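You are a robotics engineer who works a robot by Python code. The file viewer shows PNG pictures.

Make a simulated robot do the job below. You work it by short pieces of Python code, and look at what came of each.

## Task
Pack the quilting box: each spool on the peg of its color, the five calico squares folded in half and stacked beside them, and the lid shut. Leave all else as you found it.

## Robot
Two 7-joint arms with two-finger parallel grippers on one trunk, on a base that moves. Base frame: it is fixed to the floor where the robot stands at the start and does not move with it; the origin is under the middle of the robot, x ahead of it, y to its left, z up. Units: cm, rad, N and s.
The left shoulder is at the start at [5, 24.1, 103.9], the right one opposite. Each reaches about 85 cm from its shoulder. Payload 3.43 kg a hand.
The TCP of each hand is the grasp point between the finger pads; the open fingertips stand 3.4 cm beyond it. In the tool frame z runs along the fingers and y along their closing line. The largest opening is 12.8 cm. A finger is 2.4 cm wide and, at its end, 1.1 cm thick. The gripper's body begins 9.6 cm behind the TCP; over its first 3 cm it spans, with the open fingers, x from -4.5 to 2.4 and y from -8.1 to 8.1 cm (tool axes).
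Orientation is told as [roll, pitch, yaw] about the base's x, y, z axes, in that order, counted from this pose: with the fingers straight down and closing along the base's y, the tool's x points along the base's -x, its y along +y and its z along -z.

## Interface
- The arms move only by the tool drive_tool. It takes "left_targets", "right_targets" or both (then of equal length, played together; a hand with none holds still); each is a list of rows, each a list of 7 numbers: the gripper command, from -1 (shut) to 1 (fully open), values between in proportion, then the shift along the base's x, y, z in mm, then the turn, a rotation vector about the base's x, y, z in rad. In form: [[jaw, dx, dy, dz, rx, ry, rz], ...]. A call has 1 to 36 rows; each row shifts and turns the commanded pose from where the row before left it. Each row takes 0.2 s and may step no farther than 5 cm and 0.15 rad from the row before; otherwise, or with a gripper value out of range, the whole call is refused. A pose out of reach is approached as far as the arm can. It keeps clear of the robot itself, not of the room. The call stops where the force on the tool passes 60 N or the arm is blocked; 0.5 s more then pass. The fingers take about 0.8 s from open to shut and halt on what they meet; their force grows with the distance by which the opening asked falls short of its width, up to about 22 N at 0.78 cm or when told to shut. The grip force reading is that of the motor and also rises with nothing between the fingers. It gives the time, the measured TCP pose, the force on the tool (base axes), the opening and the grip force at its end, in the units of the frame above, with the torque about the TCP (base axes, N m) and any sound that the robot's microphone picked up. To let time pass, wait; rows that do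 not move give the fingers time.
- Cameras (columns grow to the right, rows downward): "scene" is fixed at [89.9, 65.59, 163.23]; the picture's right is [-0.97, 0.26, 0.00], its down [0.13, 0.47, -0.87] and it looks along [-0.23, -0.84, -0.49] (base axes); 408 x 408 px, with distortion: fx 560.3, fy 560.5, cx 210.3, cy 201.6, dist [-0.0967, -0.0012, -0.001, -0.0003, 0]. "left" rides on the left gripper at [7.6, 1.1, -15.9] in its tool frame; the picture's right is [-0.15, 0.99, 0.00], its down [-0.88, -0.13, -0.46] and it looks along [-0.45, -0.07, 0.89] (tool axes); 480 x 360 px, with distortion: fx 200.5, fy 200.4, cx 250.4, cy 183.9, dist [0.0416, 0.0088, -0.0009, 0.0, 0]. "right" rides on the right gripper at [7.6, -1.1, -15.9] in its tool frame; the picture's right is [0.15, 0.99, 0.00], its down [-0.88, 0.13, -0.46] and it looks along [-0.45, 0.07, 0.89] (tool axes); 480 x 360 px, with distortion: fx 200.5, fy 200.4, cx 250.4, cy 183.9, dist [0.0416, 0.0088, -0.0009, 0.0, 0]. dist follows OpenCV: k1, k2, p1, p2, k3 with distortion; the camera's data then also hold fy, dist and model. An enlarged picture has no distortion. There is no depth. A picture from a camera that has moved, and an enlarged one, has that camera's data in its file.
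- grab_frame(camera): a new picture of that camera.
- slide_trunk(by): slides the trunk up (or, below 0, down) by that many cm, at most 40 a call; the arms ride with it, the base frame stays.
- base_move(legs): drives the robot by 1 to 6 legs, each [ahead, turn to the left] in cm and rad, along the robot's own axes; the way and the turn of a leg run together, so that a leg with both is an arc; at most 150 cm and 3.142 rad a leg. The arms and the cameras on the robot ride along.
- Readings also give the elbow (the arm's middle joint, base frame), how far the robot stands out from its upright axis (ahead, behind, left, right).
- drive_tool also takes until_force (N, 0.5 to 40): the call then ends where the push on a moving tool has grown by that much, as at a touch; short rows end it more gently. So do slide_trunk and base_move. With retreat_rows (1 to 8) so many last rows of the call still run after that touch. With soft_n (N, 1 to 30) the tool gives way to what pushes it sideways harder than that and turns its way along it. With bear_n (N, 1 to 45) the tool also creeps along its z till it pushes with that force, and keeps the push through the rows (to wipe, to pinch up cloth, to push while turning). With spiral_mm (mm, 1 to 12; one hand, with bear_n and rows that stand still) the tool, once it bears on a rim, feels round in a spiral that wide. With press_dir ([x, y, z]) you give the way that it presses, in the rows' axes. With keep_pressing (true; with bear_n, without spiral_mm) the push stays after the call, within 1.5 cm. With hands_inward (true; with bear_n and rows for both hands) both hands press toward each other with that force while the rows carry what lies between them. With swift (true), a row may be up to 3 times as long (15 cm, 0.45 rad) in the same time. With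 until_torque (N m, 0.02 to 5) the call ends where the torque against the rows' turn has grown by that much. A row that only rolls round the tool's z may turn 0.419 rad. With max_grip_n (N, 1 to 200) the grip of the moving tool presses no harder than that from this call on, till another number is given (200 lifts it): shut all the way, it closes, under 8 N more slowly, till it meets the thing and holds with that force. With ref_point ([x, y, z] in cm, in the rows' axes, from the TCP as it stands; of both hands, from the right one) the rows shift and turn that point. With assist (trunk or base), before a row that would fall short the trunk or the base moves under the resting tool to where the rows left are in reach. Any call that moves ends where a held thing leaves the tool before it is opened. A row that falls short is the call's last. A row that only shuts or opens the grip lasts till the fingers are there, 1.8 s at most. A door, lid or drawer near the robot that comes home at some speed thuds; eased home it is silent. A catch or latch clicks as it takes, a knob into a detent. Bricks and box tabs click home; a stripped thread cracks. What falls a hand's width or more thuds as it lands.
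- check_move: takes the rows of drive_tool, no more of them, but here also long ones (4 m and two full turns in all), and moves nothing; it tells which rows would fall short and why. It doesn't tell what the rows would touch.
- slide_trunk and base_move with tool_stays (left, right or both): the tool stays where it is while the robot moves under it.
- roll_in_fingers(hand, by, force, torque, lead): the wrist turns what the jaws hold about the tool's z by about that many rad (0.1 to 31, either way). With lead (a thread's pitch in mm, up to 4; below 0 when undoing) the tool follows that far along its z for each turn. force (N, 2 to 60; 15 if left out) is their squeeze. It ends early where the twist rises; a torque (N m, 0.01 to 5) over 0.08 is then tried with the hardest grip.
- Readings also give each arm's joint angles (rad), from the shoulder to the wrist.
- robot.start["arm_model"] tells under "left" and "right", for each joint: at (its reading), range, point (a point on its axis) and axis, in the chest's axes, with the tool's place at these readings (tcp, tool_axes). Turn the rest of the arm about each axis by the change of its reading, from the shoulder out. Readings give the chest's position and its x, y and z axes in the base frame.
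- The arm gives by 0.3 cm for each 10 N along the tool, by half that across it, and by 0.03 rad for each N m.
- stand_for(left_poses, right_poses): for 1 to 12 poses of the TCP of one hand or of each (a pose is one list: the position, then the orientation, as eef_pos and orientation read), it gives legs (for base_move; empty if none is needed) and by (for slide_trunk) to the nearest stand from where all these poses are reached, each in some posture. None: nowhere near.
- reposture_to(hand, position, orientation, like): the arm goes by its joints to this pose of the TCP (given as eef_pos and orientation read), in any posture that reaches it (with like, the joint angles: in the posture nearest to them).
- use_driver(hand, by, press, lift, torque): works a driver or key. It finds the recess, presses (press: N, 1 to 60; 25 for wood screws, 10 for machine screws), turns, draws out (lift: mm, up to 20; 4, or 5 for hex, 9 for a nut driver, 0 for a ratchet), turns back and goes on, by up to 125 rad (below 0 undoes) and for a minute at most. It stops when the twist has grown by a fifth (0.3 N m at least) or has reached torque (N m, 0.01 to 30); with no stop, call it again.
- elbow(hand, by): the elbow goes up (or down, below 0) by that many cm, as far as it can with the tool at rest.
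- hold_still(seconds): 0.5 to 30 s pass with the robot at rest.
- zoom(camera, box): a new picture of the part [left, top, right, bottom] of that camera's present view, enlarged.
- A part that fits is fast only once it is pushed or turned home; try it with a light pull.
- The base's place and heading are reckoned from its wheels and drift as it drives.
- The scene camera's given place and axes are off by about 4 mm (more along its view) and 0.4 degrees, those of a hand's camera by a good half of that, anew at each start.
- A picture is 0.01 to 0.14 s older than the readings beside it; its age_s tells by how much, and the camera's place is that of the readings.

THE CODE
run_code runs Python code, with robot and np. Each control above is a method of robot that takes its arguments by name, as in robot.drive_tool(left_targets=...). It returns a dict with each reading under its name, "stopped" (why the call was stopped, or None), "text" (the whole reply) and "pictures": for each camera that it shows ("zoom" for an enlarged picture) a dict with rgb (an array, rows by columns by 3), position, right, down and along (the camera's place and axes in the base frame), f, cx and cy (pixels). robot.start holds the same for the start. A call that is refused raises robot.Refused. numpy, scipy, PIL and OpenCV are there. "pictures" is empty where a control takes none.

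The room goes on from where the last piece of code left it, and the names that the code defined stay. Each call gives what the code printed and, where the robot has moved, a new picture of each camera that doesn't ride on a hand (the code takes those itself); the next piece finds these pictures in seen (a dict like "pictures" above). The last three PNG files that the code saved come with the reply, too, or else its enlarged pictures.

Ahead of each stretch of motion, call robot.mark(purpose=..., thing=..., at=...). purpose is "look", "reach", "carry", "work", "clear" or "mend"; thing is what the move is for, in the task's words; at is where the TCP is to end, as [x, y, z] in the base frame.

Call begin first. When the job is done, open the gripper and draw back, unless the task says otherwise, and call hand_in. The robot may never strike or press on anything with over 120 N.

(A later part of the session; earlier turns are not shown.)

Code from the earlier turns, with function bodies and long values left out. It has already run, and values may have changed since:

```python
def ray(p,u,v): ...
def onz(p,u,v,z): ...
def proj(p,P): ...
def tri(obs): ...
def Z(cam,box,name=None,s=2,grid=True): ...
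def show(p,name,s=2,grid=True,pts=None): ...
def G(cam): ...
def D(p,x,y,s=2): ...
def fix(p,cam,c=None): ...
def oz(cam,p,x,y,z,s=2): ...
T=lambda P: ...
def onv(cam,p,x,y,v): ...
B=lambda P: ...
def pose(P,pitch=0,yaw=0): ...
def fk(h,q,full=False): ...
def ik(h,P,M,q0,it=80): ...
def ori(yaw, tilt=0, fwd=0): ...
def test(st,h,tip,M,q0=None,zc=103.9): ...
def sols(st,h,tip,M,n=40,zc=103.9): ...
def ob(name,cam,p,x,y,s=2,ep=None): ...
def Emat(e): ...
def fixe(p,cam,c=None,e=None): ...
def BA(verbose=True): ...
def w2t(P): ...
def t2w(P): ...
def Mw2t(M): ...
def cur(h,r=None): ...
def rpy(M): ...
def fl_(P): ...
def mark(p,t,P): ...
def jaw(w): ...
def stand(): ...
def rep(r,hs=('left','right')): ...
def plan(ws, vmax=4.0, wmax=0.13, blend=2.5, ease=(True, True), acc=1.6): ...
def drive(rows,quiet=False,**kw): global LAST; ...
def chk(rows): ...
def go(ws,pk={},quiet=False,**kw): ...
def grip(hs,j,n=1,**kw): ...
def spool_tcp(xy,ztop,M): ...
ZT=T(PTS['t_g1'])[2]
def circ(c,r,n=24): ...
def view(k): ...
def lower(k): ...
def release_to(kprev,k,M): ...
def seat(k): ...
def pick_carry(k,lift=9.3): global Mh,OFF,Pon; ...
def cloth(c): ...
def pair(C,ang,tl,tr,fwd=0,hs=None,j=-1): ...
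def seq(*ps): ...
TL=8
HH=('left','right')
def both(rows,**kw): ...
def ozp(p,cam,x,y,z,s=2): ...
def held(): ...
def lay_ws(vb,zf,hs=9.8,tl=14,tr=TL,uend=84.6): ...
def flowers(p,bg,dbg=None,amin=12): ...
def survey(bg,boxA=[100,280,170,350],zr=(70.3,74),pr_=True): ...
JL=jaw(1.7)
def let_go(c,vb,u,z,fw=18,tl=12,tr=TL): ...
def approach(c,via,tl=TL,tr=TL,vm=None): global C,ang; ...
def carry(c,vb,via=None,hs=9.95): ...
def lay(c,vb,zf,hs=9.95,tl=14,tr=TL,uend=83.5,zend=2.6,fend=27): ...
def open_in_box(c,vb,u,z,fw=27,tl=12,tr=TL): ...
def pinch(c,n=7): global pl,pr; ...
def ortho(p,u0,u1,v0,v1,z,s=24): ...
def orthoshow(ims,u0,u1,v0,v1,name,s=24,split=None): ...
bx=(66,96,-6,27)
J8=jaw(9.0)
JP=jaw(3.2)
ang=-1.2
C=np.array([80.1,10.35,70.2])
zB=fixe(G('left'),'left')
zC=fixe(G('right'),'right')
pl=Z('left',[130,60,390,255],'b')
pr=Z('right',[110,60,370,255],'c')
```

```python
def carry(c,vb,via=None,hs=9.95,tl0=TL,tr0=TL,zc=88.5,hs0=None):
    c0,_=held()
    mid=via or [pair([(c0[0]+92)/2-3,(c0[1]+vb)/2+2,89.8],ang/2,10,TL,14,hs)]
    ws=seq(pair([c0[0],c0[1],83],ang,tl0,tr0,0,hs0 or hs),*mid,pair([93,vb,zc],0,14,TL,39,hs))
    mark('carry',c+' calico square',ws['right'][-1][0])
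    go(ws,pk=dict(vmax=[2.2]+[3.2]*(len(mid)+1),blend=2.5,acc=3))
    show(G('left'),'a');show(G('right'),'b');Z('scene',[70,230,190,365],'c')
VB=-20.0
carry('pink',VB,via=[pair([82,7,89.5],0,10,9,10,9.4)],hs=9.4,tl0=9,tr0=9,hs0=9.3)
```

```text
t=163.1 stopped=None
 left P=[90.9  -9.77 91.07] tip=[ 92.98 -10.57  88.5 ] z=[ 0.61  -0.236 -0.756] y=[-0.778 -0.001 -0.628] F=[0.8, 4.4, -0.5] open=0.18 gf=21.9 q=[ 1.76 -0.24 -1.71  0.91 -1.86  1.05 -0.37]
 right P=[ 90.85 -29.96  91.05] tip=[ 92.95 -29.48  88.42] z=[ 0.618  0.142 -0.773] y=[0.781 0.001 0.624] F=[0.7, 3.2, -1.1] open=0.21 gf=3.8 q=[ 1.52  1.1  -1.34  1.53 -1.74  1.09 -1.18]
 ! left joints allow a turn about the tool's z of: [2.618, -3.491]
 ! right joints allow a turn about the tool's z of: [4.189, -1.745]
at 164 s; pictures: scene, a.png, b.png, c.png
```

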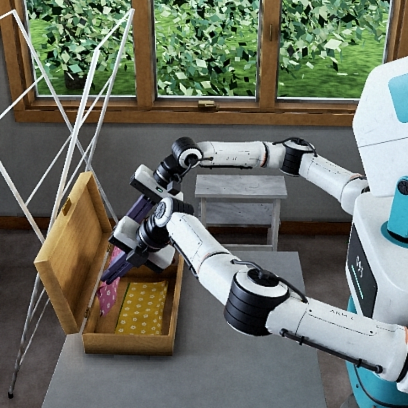

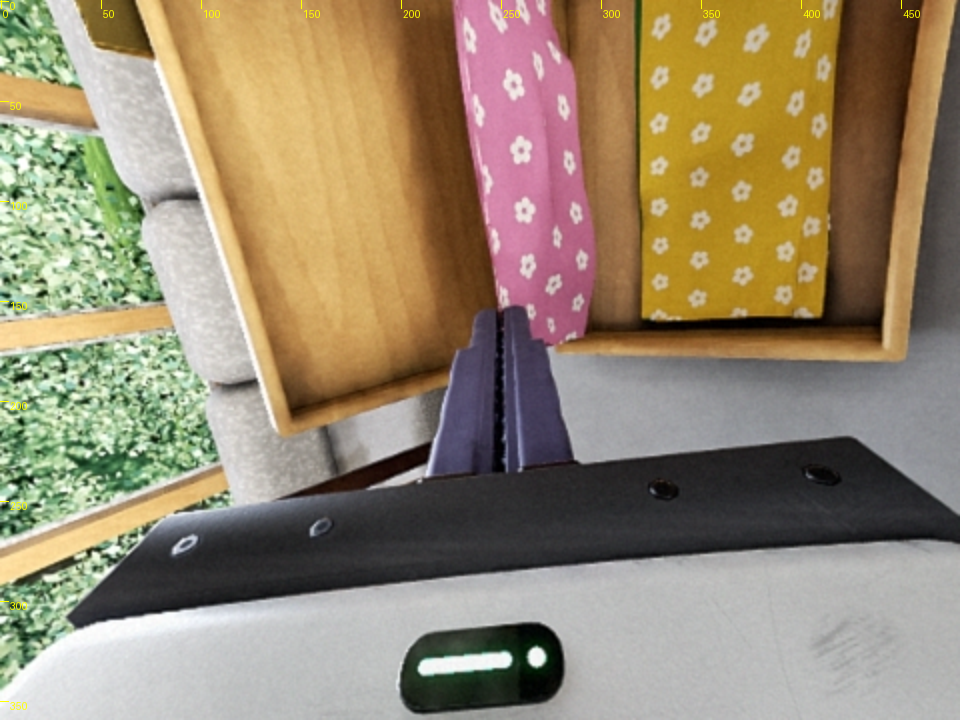

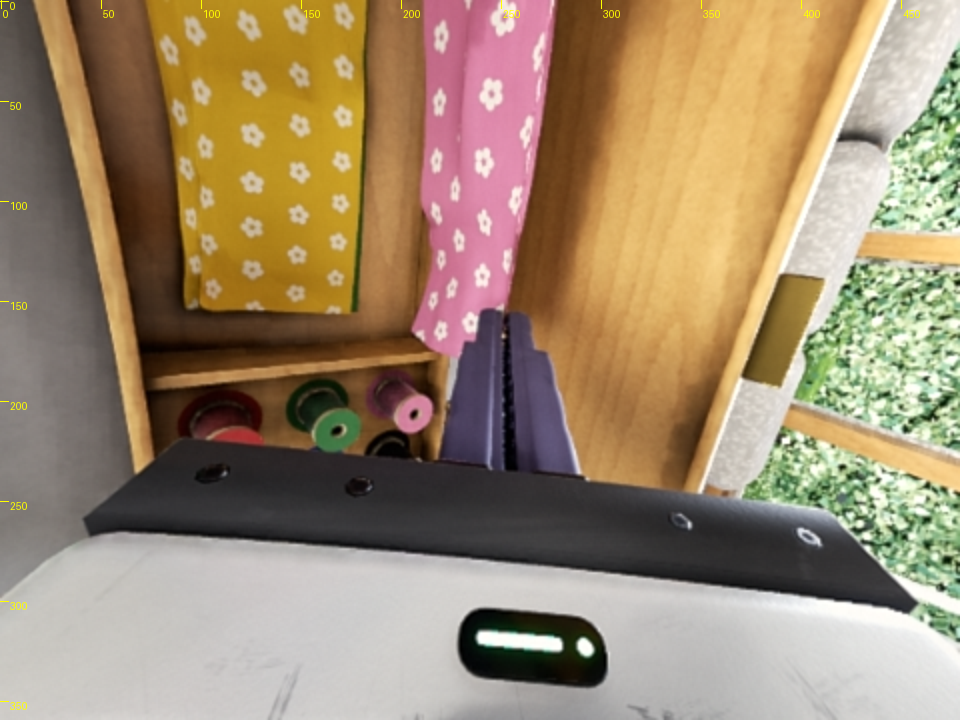

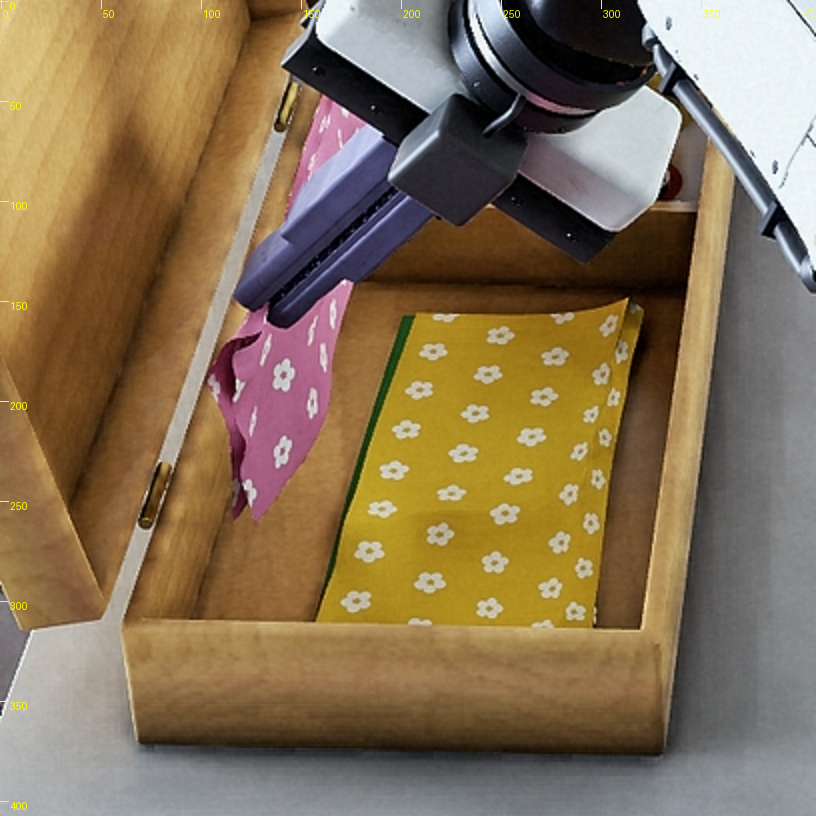

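```python
def lay(c,vb,zf,L=10,hs=9.95,tl=14,tr=TL,uend=83.5,zend=2.6,fend=27):
    k=L/10;f=lambda u:uend+(u-83.5)*k
    ws=seq(pair([min(94.6,f(95.5)),vb,zf+L+3],0,tl,tr,40,hs),pair([f(96.2),vb,zf+L],0,tl,tr,40,hs),pair([f(92.5),vb,zf+9.3*k],0,tl,tr,38,hs),pair([f(88.8),vb,zf+7.7*k],0,tl,tr,35,hs),pair([f(85.6),vb,zf+5.1*k],0,tl,tr,31,hs),pair([uend,vb,zf+zend],0,12,tr,fend,hs))
    mark('work',c+' calico square',ws['right'][-1][0])
    go(ws,pk=dict(vmax=[1.8,1.3,1.4,1.4,1.4,1.2],blend=1.2,acc=2))
lay('pink',VB,70.85,L=9.4,hs=9.4,tr=9,uend=83.7,zend=2.5)
survey('pink',zr=(70.3,73.5))
```

```text
t=167.6 stopped=None
 left P=[82.2  -9.87 76.51] tip=[ 83.7  -10.58  73.54] z=[ 0.441 -0.209 -0.873] y=[-0.892  0.006 -0.452] F=[1.2, 1.1, 0.2] open=0.18 gf=22.1 q=[ 1.57 -0.21 -1.82  1.13 -1.92  1.05 -0.13]
 right P=[ 82.15 -29.95  76.5 ] tip=[ 83.69 -29.42  73.52] z=[ 0.453  0.157 -0.877] y=[0.888 0.    0.459] F=[1.7, 1.2, 0.3] open=0.21 gf=4.3 q=[ 1.26  1.25 -1.41  1.73 -1.77  0.96 -1.1 ]
 ! left joints allow a turn about the tool's z of: [2.793, -3.316]
 ! right joints allow a turn about the tool's z of: [4.014, -1.92]
(84.3 -20.2 73.40) (84.3 -17.1 73.40)
(86.1 -21.4 71.50) (86.2 -18.7 71.60) (86.2 -15.9 71.60) (86.0 -13.4 71.80) (86.7 -13.4 70.70)
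(88.9 -30.7 71.10) (88.4 -28.2 71.30) (88.5 -25.7 71.10) (88.6 -22.9 71.00) (88.7 -20.1 71.20) (88.6 -17.4 71.30) (88.4 -14.7 71.10)
(91.2 -29.4 71.00) (91.2 -26.9 71.40) (91.2 -24.3 71.00) (91.3 -21.5 71.00) (91.2 -18.8 71.00) (91.1 -16.0 71.10) (91.2 -13.4 71.10)
at 168 s; pictures: scene, a.png, b.png, c.png
```

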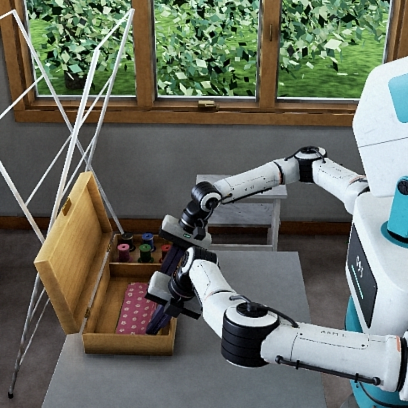

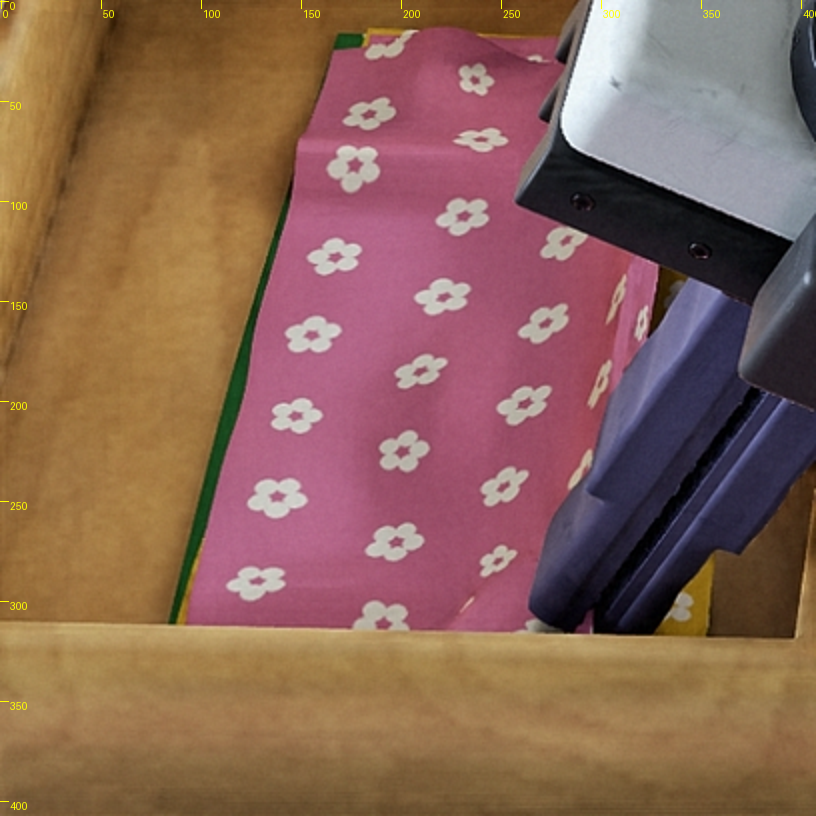

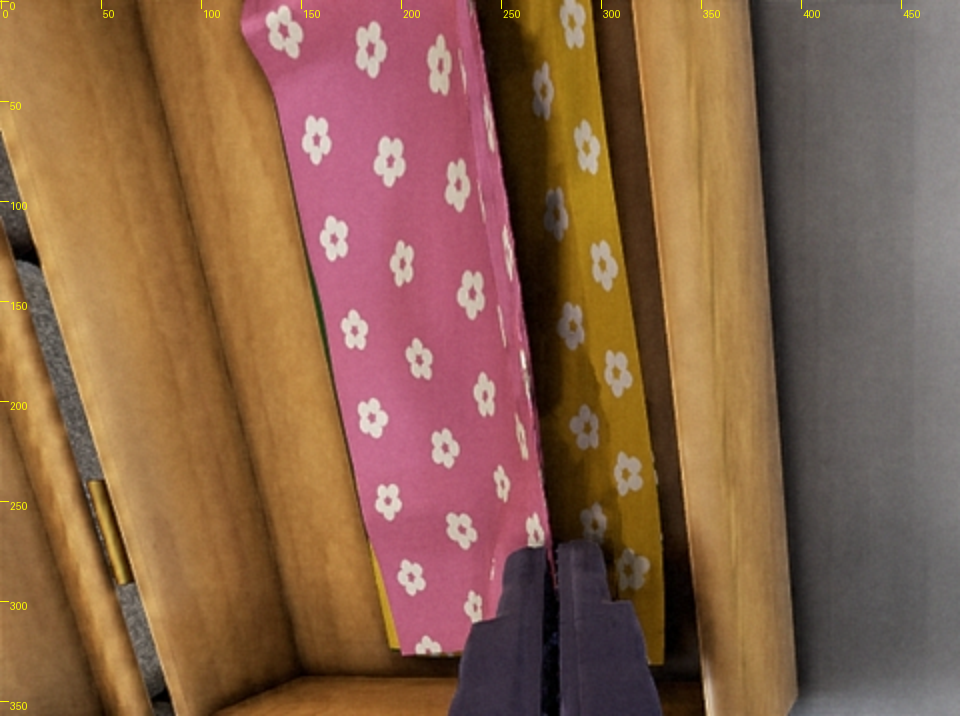

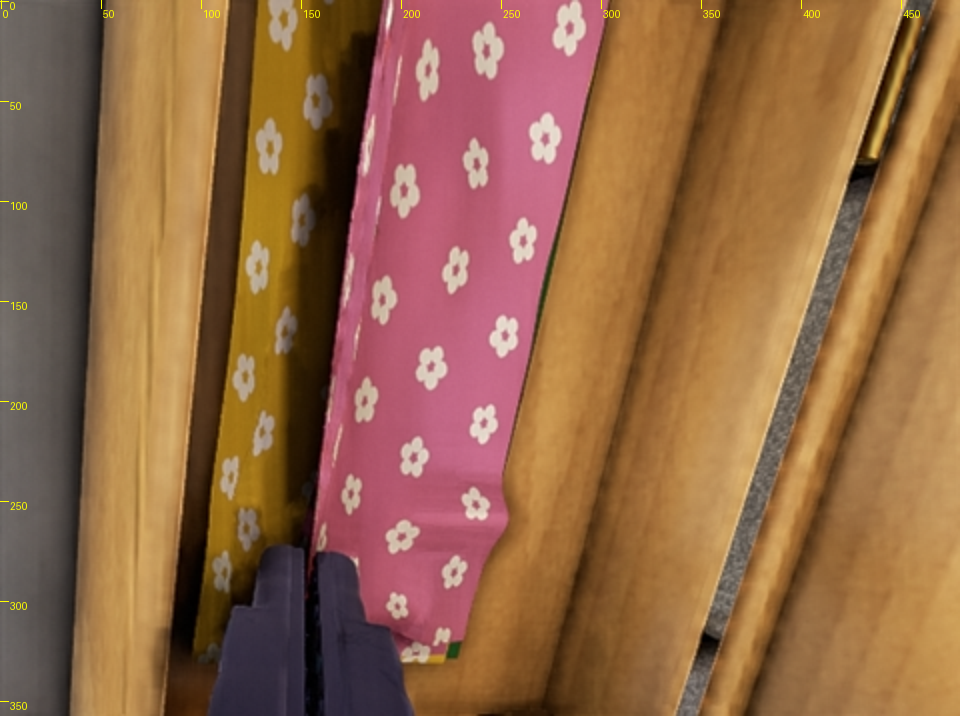

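```python
def open_in_box(c,vb,u,z,fw=27,tl=12,tr=TL,hs=9.95):
    up=pair([u-1.0,vb,81],0,tl,tr,fw-6,hs,JL)
    mark('clear',c+' calico square',up['right'][0])
    rows,_=plan(seq(pair([u+.4,vb,z+.1],0,tl,tr,fw,hs,JL)),vmax=.25,ease=(False,False))
    drive(rows,quiet=True)
    return [pair([u-.8,vb,z+2.8],0,tl,tr,fw-2,hs,JL),up]
via=open_in_box('pink',VB,83.7,73.35,tr=9,hs=9.4)
JP=jaw(4.2)
Cr,ar,_,_=cloth('red')
for tl,tr in[(8,8),(4,14),(0,20)]:
    a=pair(Cr+[0,0,9],ar,tl,tr,j=JP);b=pair(Cr+[0,0,0],ar,tl,tr,j=JP)
    rows,_=plan(seq(*via,a,b),vmax=[1.4,2.5,4.2,2.3],blend=1.8);print(tl,tr,len(rows['left']),chk(rows))
def sf(ps):
    r=robot.stand_for(**{h+'_poses':[fl_(w2t(p[h][0]))+rpy(p[h][1]) for p in ps] for h in HH});return r['text'].replace('\n',' ')
Cb,ab,_,_=cloth('blue')
boxp=[pair([96.2,-20,81],0,14,8,40),pair([83.5,-20,73.4],0,12,8,27)]
for tl,tr in[(8,8),(4,14),(0,20)]:
    print(tl,tr,'blue',sf([pair(Cb,ab,tl,tr)]),'| blue+box',sf([pair(Cb,ab,tl,tr)]+boxp),'| red+box',sf([pair(Cr,ar,tl,tr)]+boxp))
s=fix(G('scene'),'scene')
for xy in [(343,340),(346,320),(345,270),(352,380)]:
    o,d=ray(s,*xy);o=T(o);d=T(d);print(xy,[(o+d*(v-o[1])/d[1]).round(1) for v in(-3,7,17)])
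Z('scene',[290,230,408,408],'a')
```

```text
8 8 25 every row is in reach
4 14 25 every row is in reach
0 20 25 every row is in reach
8 8 blue legs: [[0.0, 1.063], [77.22, 0.0], [0.0, -1.325]] by: 0.0 | blue+box legs: None by: None | red+box legs: None by: None
4 14 blue legs: [[0.0, 1.063], [77.22, 0.0], [0.0, -1.587]] by: 0.0 | blue+box legs: None by: None | red+box legs: None by: None
0 20 blue legs: [[0.0, 1.063], [77.22, 0.0], [0.0, -1.587]] by: 0.0 | blue+box legs: None by: None | red+box legs: [[0.0, -1.571], [-7.5, 0.0], [0.0, 1.309]] by: 0.0
(343, 340) [array([40.4, -3. , 78.8]), array([43.3,  7. , 87.9]), array([46.1, 17. , 97.1])]
(346, 320) [array([40.5, -3. , 84.4]), array([43.3,  7. , 93. ]), array([ 46.2,  17. , 101.5])]
(345, 270) [array([42.3, -3. , 97.5]), array([ 44.9,   7. , 104.6]), array([ 47.6,  17. , 111.7])]
(352, 380) [array([36.7, -3. , 66.5]), array([40.,  7., 77.]), array([43.3, 17. , 87.5])]
at 169 s; pictures: scene, a.png
```

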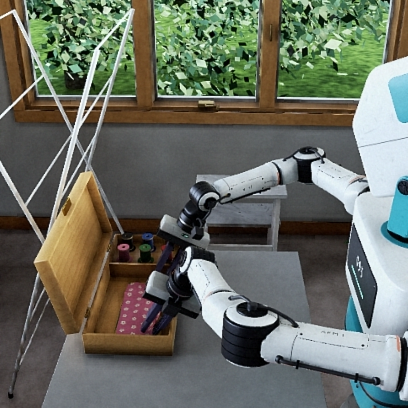

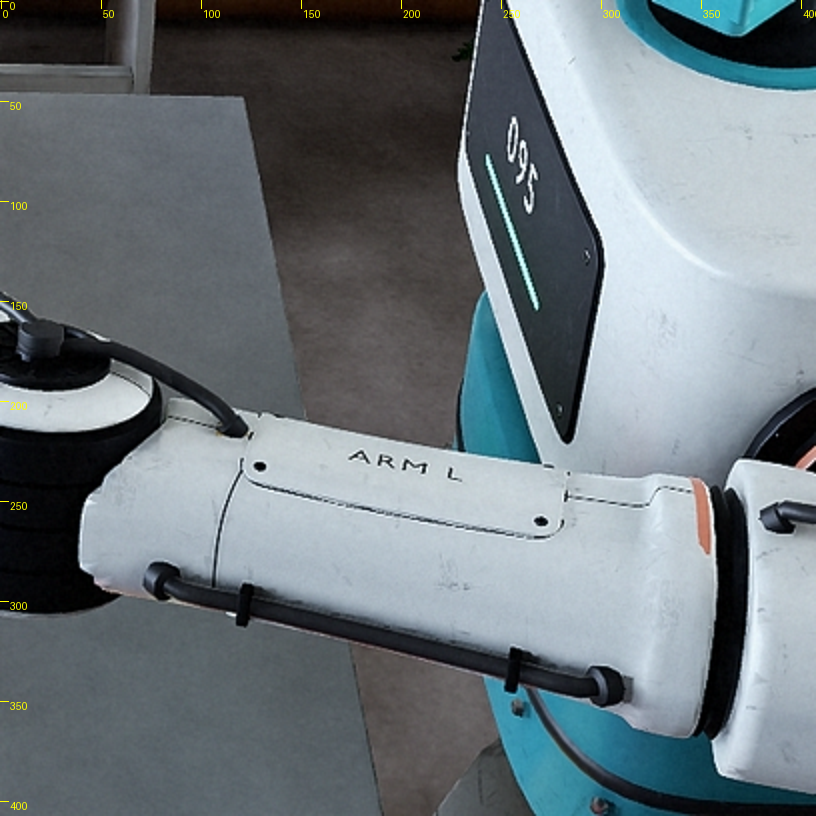

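```python
JP=jaw(3.3)
approach('red',via,vm=[1.4,2.5,4.2,2.3])
Z('scene',[100,265,185,350],'c')
zB=fixe(G('left'),'left');zC=fixe(G('right'),'right')
bx=(44,75,22,54)
orthoshow([ortho(zB,*bx,ZT),ortho(zC,*bx,ZT)],*bx,'a',split=37.6)
```

```text
t=174.8 stopped=None
 left P=[59.14 47.98 74.  ] tip=[59.16 47.5  70.63] z=[ 0.006 -0.14  -0.99 ] y=[-1.    -0.03  -0.002] F=[-0.1, 0.3, 1.3] open=3.27 gf=0.0 q=[ 1.59  1.67 -1.82  2.11 -1.56  1.31 -1.12]
 right P=[59.72 27.18 74.14] tip=[59.69 27.66 70.77] z=[-0.009  0.139 -0.99 ] y=[ 0.999  0.032 -0.005] F=[-2.0, 0.5, 2.6] open=3.3 gf=0.0 q=[ 1.41 -0.29 -1.64  1.39 -1.73  1.39  0.09]
 ! left joints allow a turn about the tool's z of: [1.745, -4.014]
 ! right joints allow a turn about the tool's z of: [2.618, -2.967]
at 175 s; pictures: scene, c.png, a.png
```

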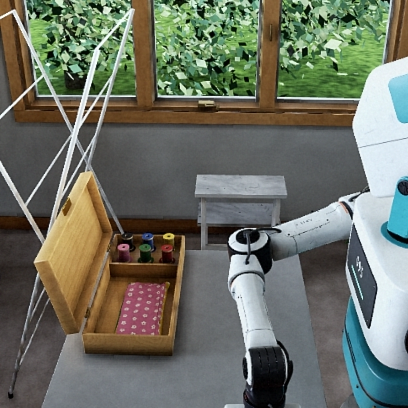

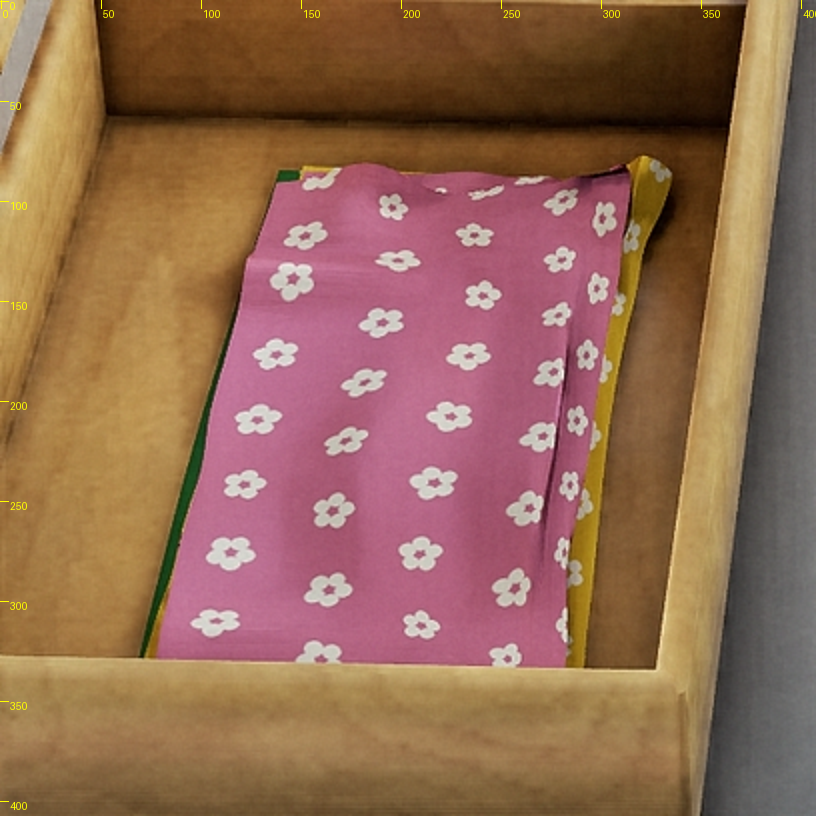

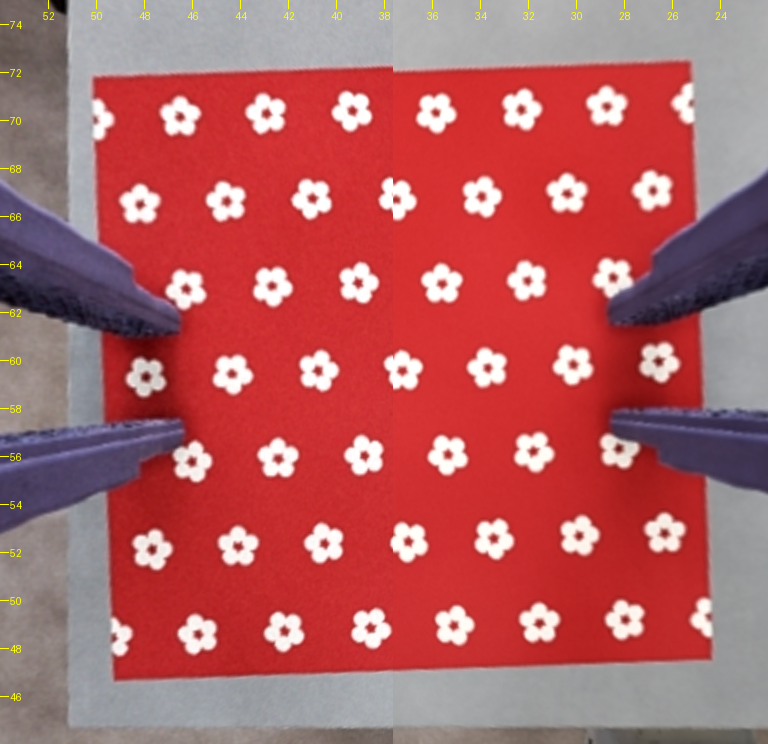

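```python
def pinch(c,n=6):
    global pl,pr
    mark('work',c+' calico square',cur('right')[0]-[0,0,.4])
    both([[JP,0,0,-3,0,0,0]]+[[JP,0,0,0,0,0,0]]*4+[[-1,0,0,0,0,0,0]]*2,bear_n=n)
    pl=Z('left',[130,60,390,255],'b');pr=Z('right',[110,60,370,255],'c')
    orthoshow([ortho(fixe(G('left'),'left'),*bx,ZT),ortho(fixe(G('right'),'right'),*bx,ZT)],*bx,'a',split=held()[0][1])
pinch('red')
```

```text
t=177.5 stopped=None
 left P=[59.08 47.85 73.63] tip=[59.11 47.38 70.26] z=[ 0.007 -0.137 -0.99 ] y=[-1.    -0.028 -0.003] F=[1.1, 0.9, 7.6] open=0.18 gf=22.0 q=[ 1.58  1.66 -1.82  2.11 -1.58  1.3  -1.11]
 right P=[59.73 27.3  73.64] tip=[59.71 27.77 70.27] z=[-0.007  0.139 -0.99 ] y=[ 0.999  0.033 -0.002] F=[0.0, -0.5, 5.0] open=0.18 gf=21.9 q=[ 1.4  -0.29 -1.64  1.38 -1.74  1.38  0.09]
 ! left joints allow a turn about the tool's z of: [1.745, -4.014]
 ! right joints allow a turn about the tool's z of: [2.618, -2.967]
at 178 s; pictures: scene, b.png, c.png, a.png
```

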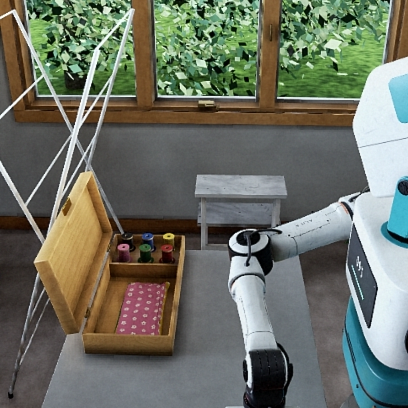

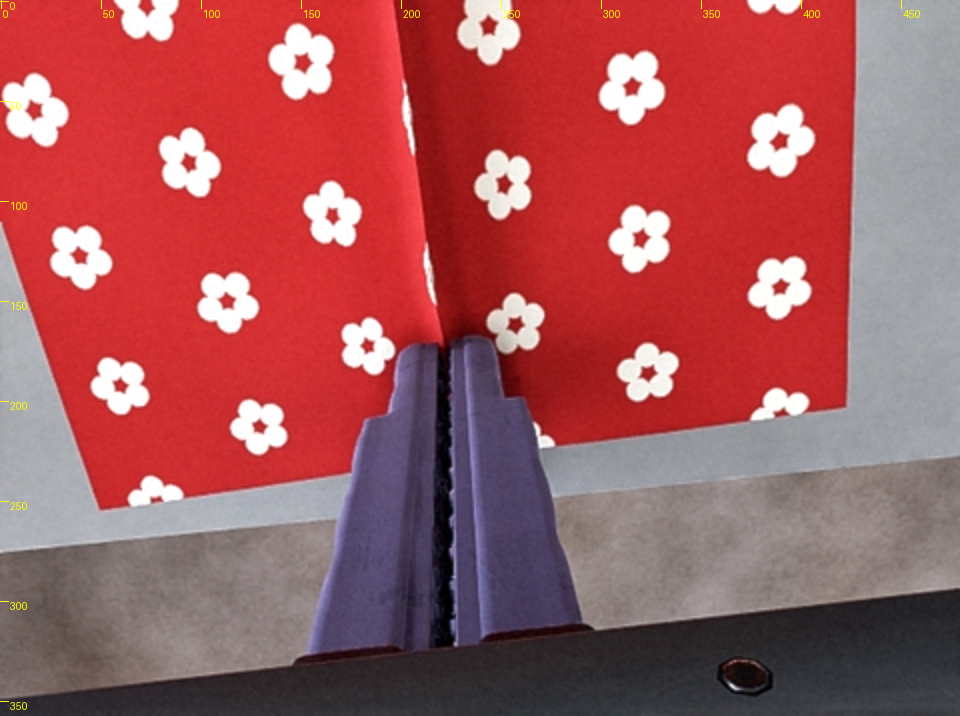

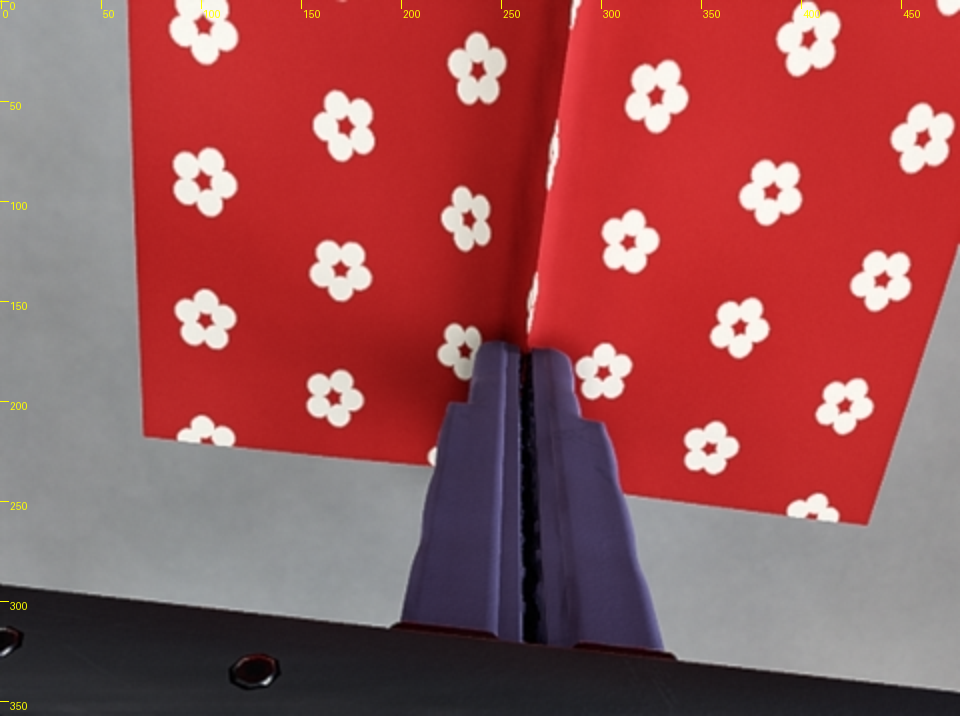

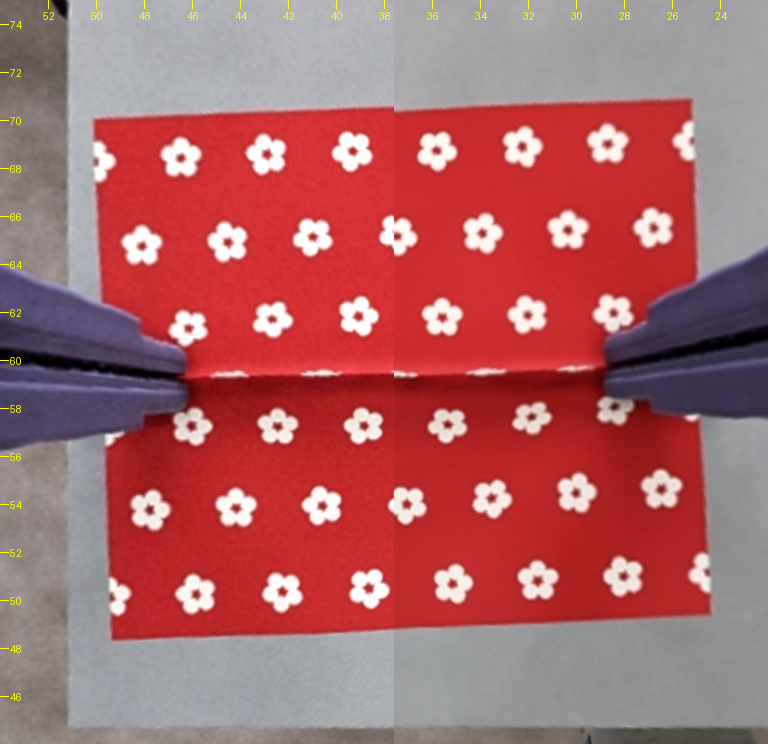

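```python
VB=-19.95
carry('red',VB,via=[pair([65,28,90],ang/2,10,TL,8,9.9),pair([83,-7,90.5],0,13,TL,28,9.9)],hs=9.9,zc=89.3)
```

```text
t=184.2 stopped=None
 left P=[90.94 -9.24 91.88] tip=[ 93.01 -10.08  89.31] z=[ 0.608 -0.247 -0.755] y=[-0.779 -0.002 -0.627] F=[0.6, 3.1, 0.0] open=0.18 gf=21.9 q=[ 1.73 -0.21 -1.62  0.94 -1.92  1.09 -0.39]
 right P=[ 90.83 -30.35  91.88] tip=[ 92.94 -29.89  89.25] z=[ 0.621  0.134 -0.772] y=[ 0.78  -0.006  0.626] F=[0.1, 2.2, 0.8] open=0.18 gf=21.9 q=[ 1.45  1.09 -1.21  1.53 -1.78  1.15 -1.18]
 ! left joints allow a turn about the tool's z of: [2.618, -3.491]
 ! right joints allow a turn about the tool's z of: [4.189, -1.745]
at 185 s; pictures: scene, a.png, b.png, c.png
```

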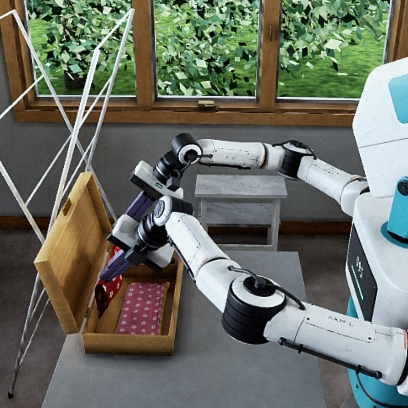

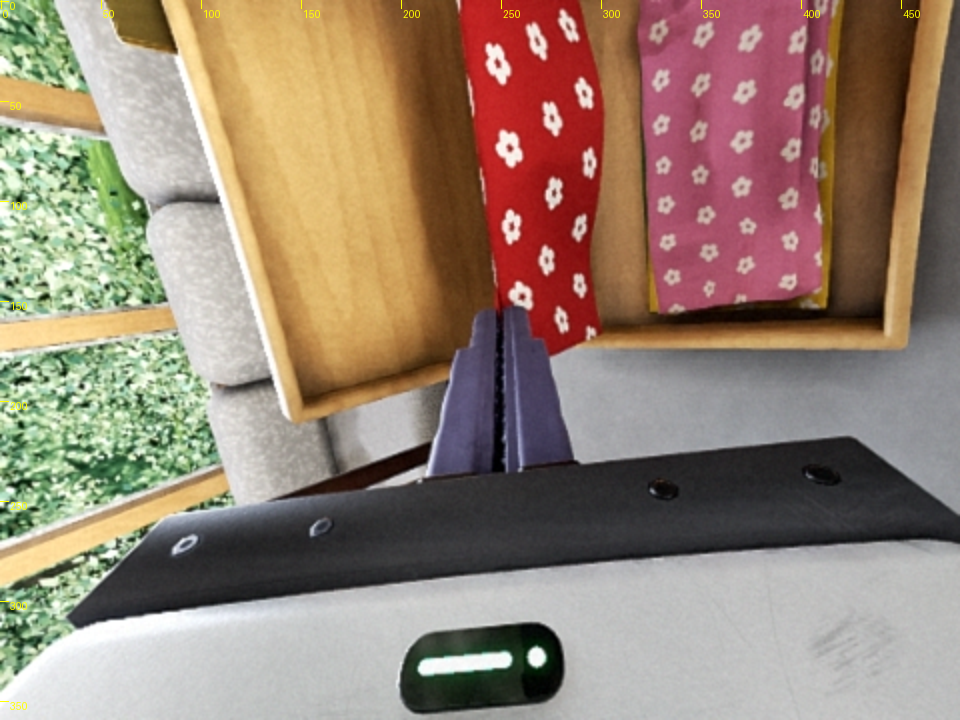

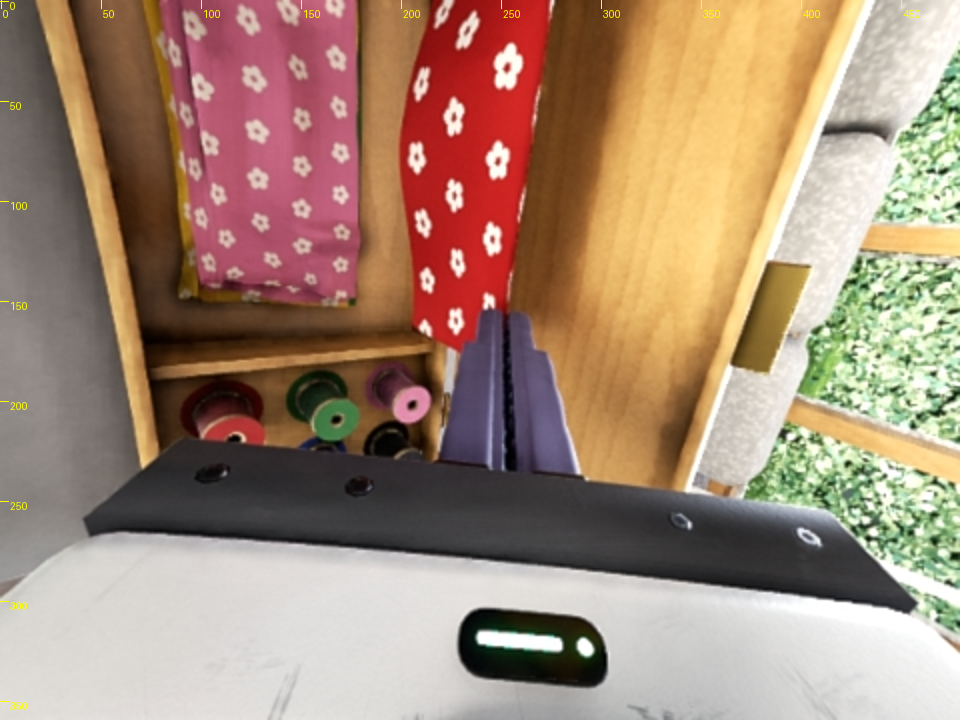

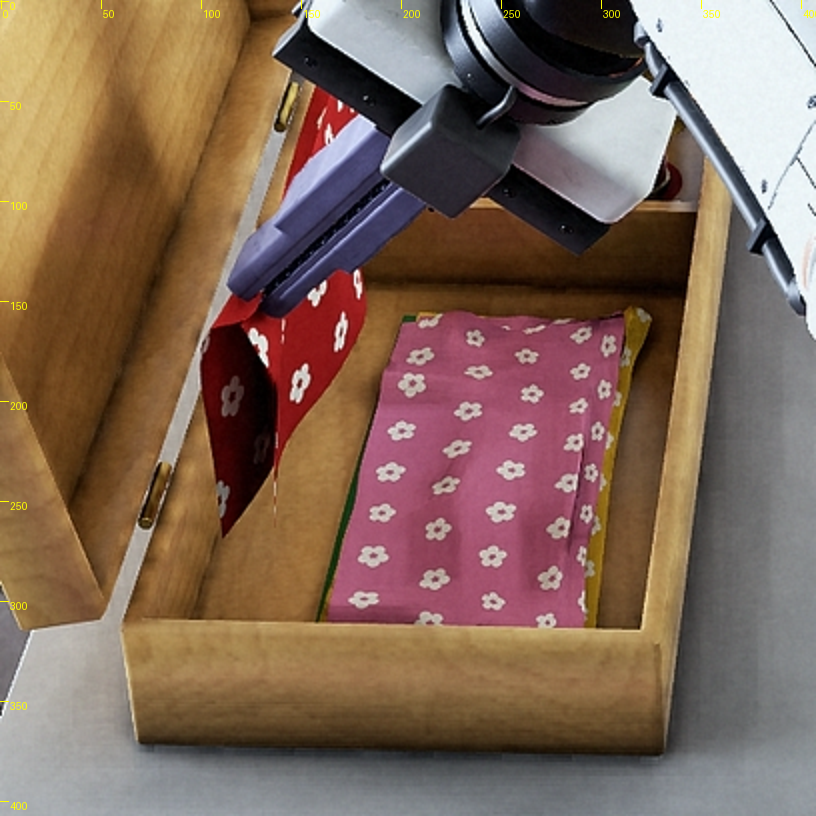

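```python
def lay(c,vb,zf,L=10,hs=9.95,tl=14,tr=TL,uend=83.5,zend=2.6,fend=27,f0=40,tlend=12):
    k=L/10;f=lambda u:uend+(u-83.5)*k
    ws=seq(pair([94.5,vb,zf+L+3],0,tl,tr,f0,hs),pair([min(96.2,f(96.2)),vb,zf+L],0,tl,tr,f0,hs),pair([f(92.2),vb,zf+9.3*k],0,tl,tr,f0-2,hs),pair([f(88.6),vb,zf+7.7*k],0,tl,tr,35,hs),pair([f(85.5),vb,zf+5.1*k],0,tl,tr,30,hs),pair([uend,vb,zf+zend],0,tlend,tr,fend,hs))
    mark('work',c+' calico square',ws['right'][-1][0])
    go(ws,pk=dict(vmax=[1.8,1.3,1.4,1.4,1.4,1.2],blend=1.2,acc=2))
lay('red',VB,70.9,L=10.8,hs=9.9,uend=83.0,zend=2.6,fend=24)
survey('red',zr=(70.3,73.5))
```

```text
t=189.3 stopped=None
 left P=[81.7  -9.33 76.76] tip=[ 83.05 -10.03  73.72] z=[ 0.397 -0.208 -0.894] y=[-0.914 -0.001 -0.406] F=[2.5, 1.2, 1.7] open=0.18 gf=21.7 q=[ 1.52 -0.18 -1.72  1.13 -1.93  1.12 -0.19]
 right P=[ 81.58 -30.34  76.66] tip=[ 82.96 -29.85  73.59] z=[ 0.405  0.144 -0.903] y=[0.912 0.003 0.41 ] F=[0.2, 1.4, 0.9] open=0.18 gf=21.9 q=[ 1.23  1.23 -1.33  1.71 -1.76  1.06 -1.12]
 ! left joints allow a turn about the tool's z of: [2.793, -3.491]
 ! right joints allow a turn about the tool's z of: [4.014, -1.745]
(84.8 -18.4 72.50)
(85.0 -15.0 72.70)
(88.0 -23.7 71.40) (88.1 -20.2 71.70) (88.1 -16.6 71.70) (88.0 -13.2 71.50)
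(91.6 -29.1 71.40) (91.5 -25.5 71.20) (91.5 -21.9 71.10) (91.6 -18.4 71.20) (91.5 -14.8 71.20)
at 189 s; pictures: scene, a.png, b.png, c.png
```

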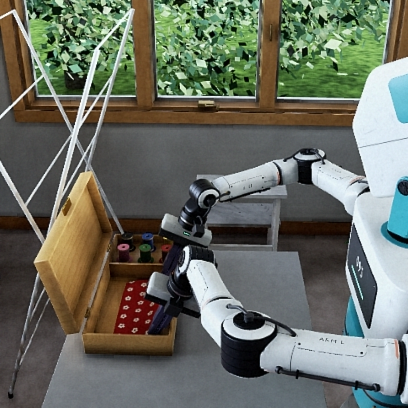

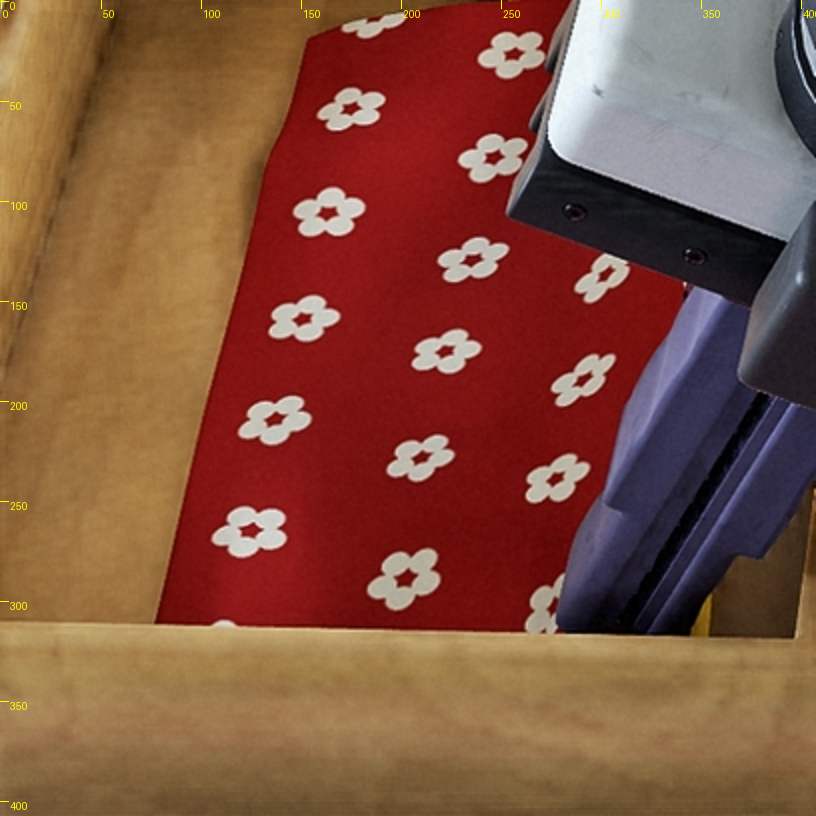

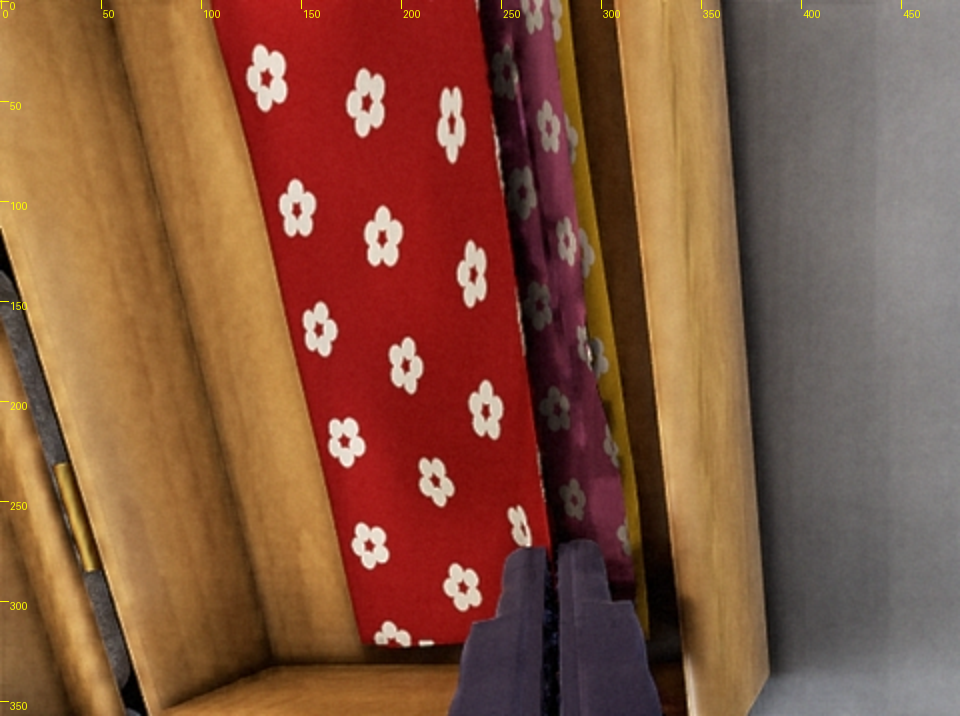

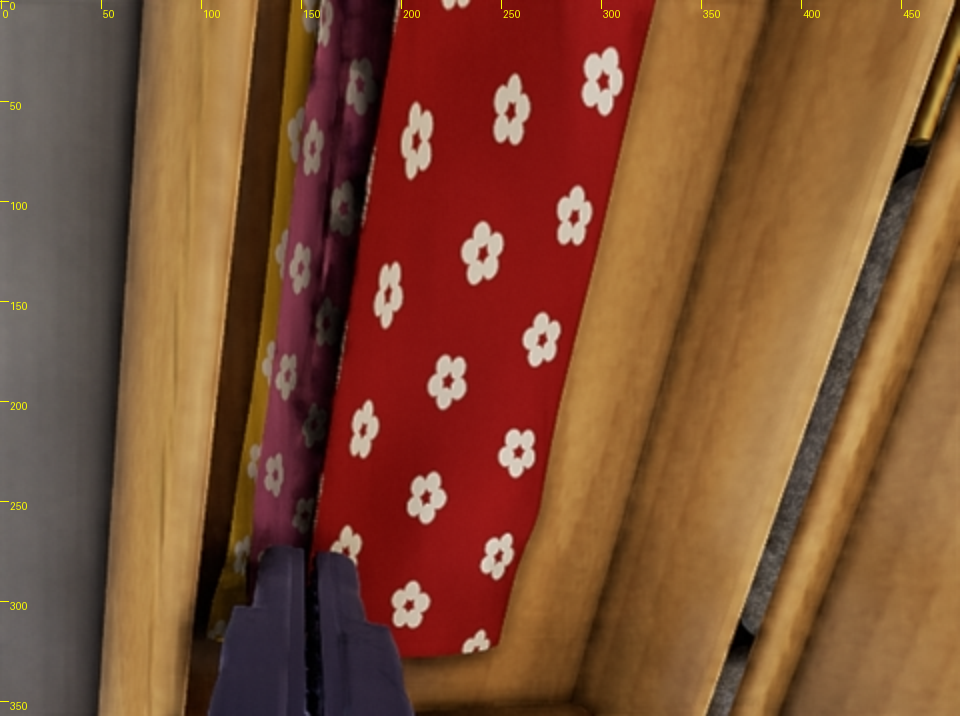

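```python
via=open_in_box('red',VB,83.0,73.5,fw=24,hs=9.9)
Cb,ab,_,_=cloth('blue');print(Cb,ab)
def chk_long(ps):
    rows,_=plan(seq(*ps),vmax=9,wmax=.3,blend=.5,ease=(False,False));return len(rows['left']),chk(rows)[:230]
for tl,tr in [(0,20),(-6,28)]:
    print('direct',tl,tr,chk_long(via+[pair(Cb+[0,0,9],ab,tl,tr,j=JP),pair(Cb,ab,tl,tr,j=JP)]))
E=Cb+[-10.3,0.4,0]
for tl,tr,fw in [(4,18,15),(0,22,15),(4,18,25),(0,24,25)]:
  for dist,t2 in [(20,(5,12)),(26,(8,8))]:
    ps=via+[pair(E+[0,0,8],ab,tl,tr,fw,9.0),pair(E,ab,tl,tr,fw,9.0),pair(E-[dist,0,0],ab,tl,tr,fw,9.0),pair(Cb-[dist,0,-2],ab,*t2),pair(Cb-[dist,0,0],ab,*t2)]
    print(tl,tr,fw,dist,chk_long(ps))
```

```text
[88.504 37.632 70.195] -2.170812079603469
direct 0 20 (9, "right hand would fall short: row 8, 9 (row 8: the arm would meet the robot's body; short by 6.9 cm and 0.035 rad; no clear posture reaches the last pose from here; it does with the base 20.0 cm ahead and 0.0 to the left and the tr")
direct -6 28 (9, "right hand would fall short: row 8, 9 (row 8: the arm would meet the robot's body; short by 4.1 cm and 0.035 rad; no clear posture reaches the last pose from here; it does with the base 10.0 cm ahead and 0.0 to the left; it does w")
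4 18 15 20 (12, 'every row is in reach')
4 18 15 26 (13, 'every row is in reach')
0 22 15 20 (12, 'every row is in reach')
0 22 15 26 (13, 'every row is in reach')
4 18 25 20 (13, 'every row is in reach')
4 18 25 26 (13, "right hand would fall short: row 11, 12 (row 11: the arm would meet the robot's body; short by 4.6 cm and 0.0 rad; the last pose is in reach with the trunk moved by 5.0 cm; with assist the robot looks for a place from which the ro")
0 24 25 20 (13, 'every row is in reach')
0 24 25 26 (14, 'left hand would fall short: row 12 (row 12: joint 4 at its end (1 is at the shoulder); short by 3.4 cm and 0.017 rad; another posture of the arm reaches the last pose; with assist the robot looks for a place from which the rows ar')
at 190 s; pictures: scene
```

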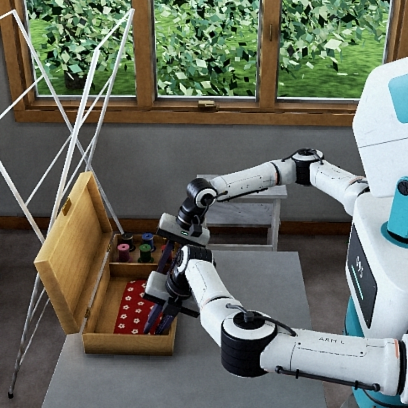

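```python
E=Cb+[-8.9,0.1,0]
b=pair(E+[0,0,.95],ab,4,18,15,9.0,JL)
mark('reach','blue calico square',b['right'][0])
go(seq(*via,pair([79,8,82],0,8,12,18,9.5,JL),pair(E+[0,0,8],ab,4,18,15,9.0,JL),b),pk=dict(vmax=[1.4,2.5,4.2,4.2,2.3],blend=1.8))
Z('scene',[100,265,185,350],'c')
bx=(68,104,22,54)
orthoshow([ortho(fixe(G('left'),'left'),*bx,ZT),ortho(fixe(G('right'),'right'),*bx,ZT)],*bx,'a',split=37.6)
for dist in (18,20,22):
  for t2 in [(8,8),(6,11)]:
    print(dist,t2,chk_long([pair(E-[dist,0,0],ab,4,18,15,9.0),pair(Cb-[dist,0,-2],ab,*t2),pair(Cb-[dist,0,.4],ab,*t2)]))
```

```text
t=195.4 stopped=None
 left P=[79.02 47.02 74.53] tip=[79.9  46.76 71.26] z=[ 0.258 -0.077 -0.963] y=[-0.965  0.033 -0.261] F=[1.7, 1.4, 1.6] open=1.68 gf=0.0 q=[ 1.5   1.21 -1.7   1.65 -1.66  1.11 -1.16]
 right P=[78.41 27.7  74.59] tip=[79.29 28.73 71.47] z=[ 0.258  0.3   -0.918] y=[ 0.965 -0.04   0.258] F=[-0.1, 1.0, 2.3] open=1.68 gf=0.0 q=[ 1.34 -0.24 -1.52  1.04 -2.    1.18 -0.26]
 ! left joints allow a turn about the tool's z of: [1.745, -4.014]
 ! right joints allow a turn about the tool's z of: [2.443, -2.793]
18 (8, 8) (4, "right hand would fall short: row 4 (row 4: the arm would meet the robot's body; short by 1.3 cm and 0.035 rad; no clear posture reaches the last pose from here; it does with the base 10.0 cm ahead and 0.0 to the left; it does with")
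18 (6, 11) (4, 'every row is in reach')
20 (8, 8) (4, "right hand would fall short: row 4 (row 4: the arm would meet the robot's body; short by 0.7 cm and 0.017 rad; the last pose is in reach with the trunk moved by -5.0 cm; with assist the robot looks for a place from which the rows ")
20 (6, 11) (4, 'every row is in reach')
22 (8, 8) (4, 'every row is in reach')
22 (6, 11) (4, 'every row is in reach')
at 195 s; pictures: scene, c.png, a.png
```

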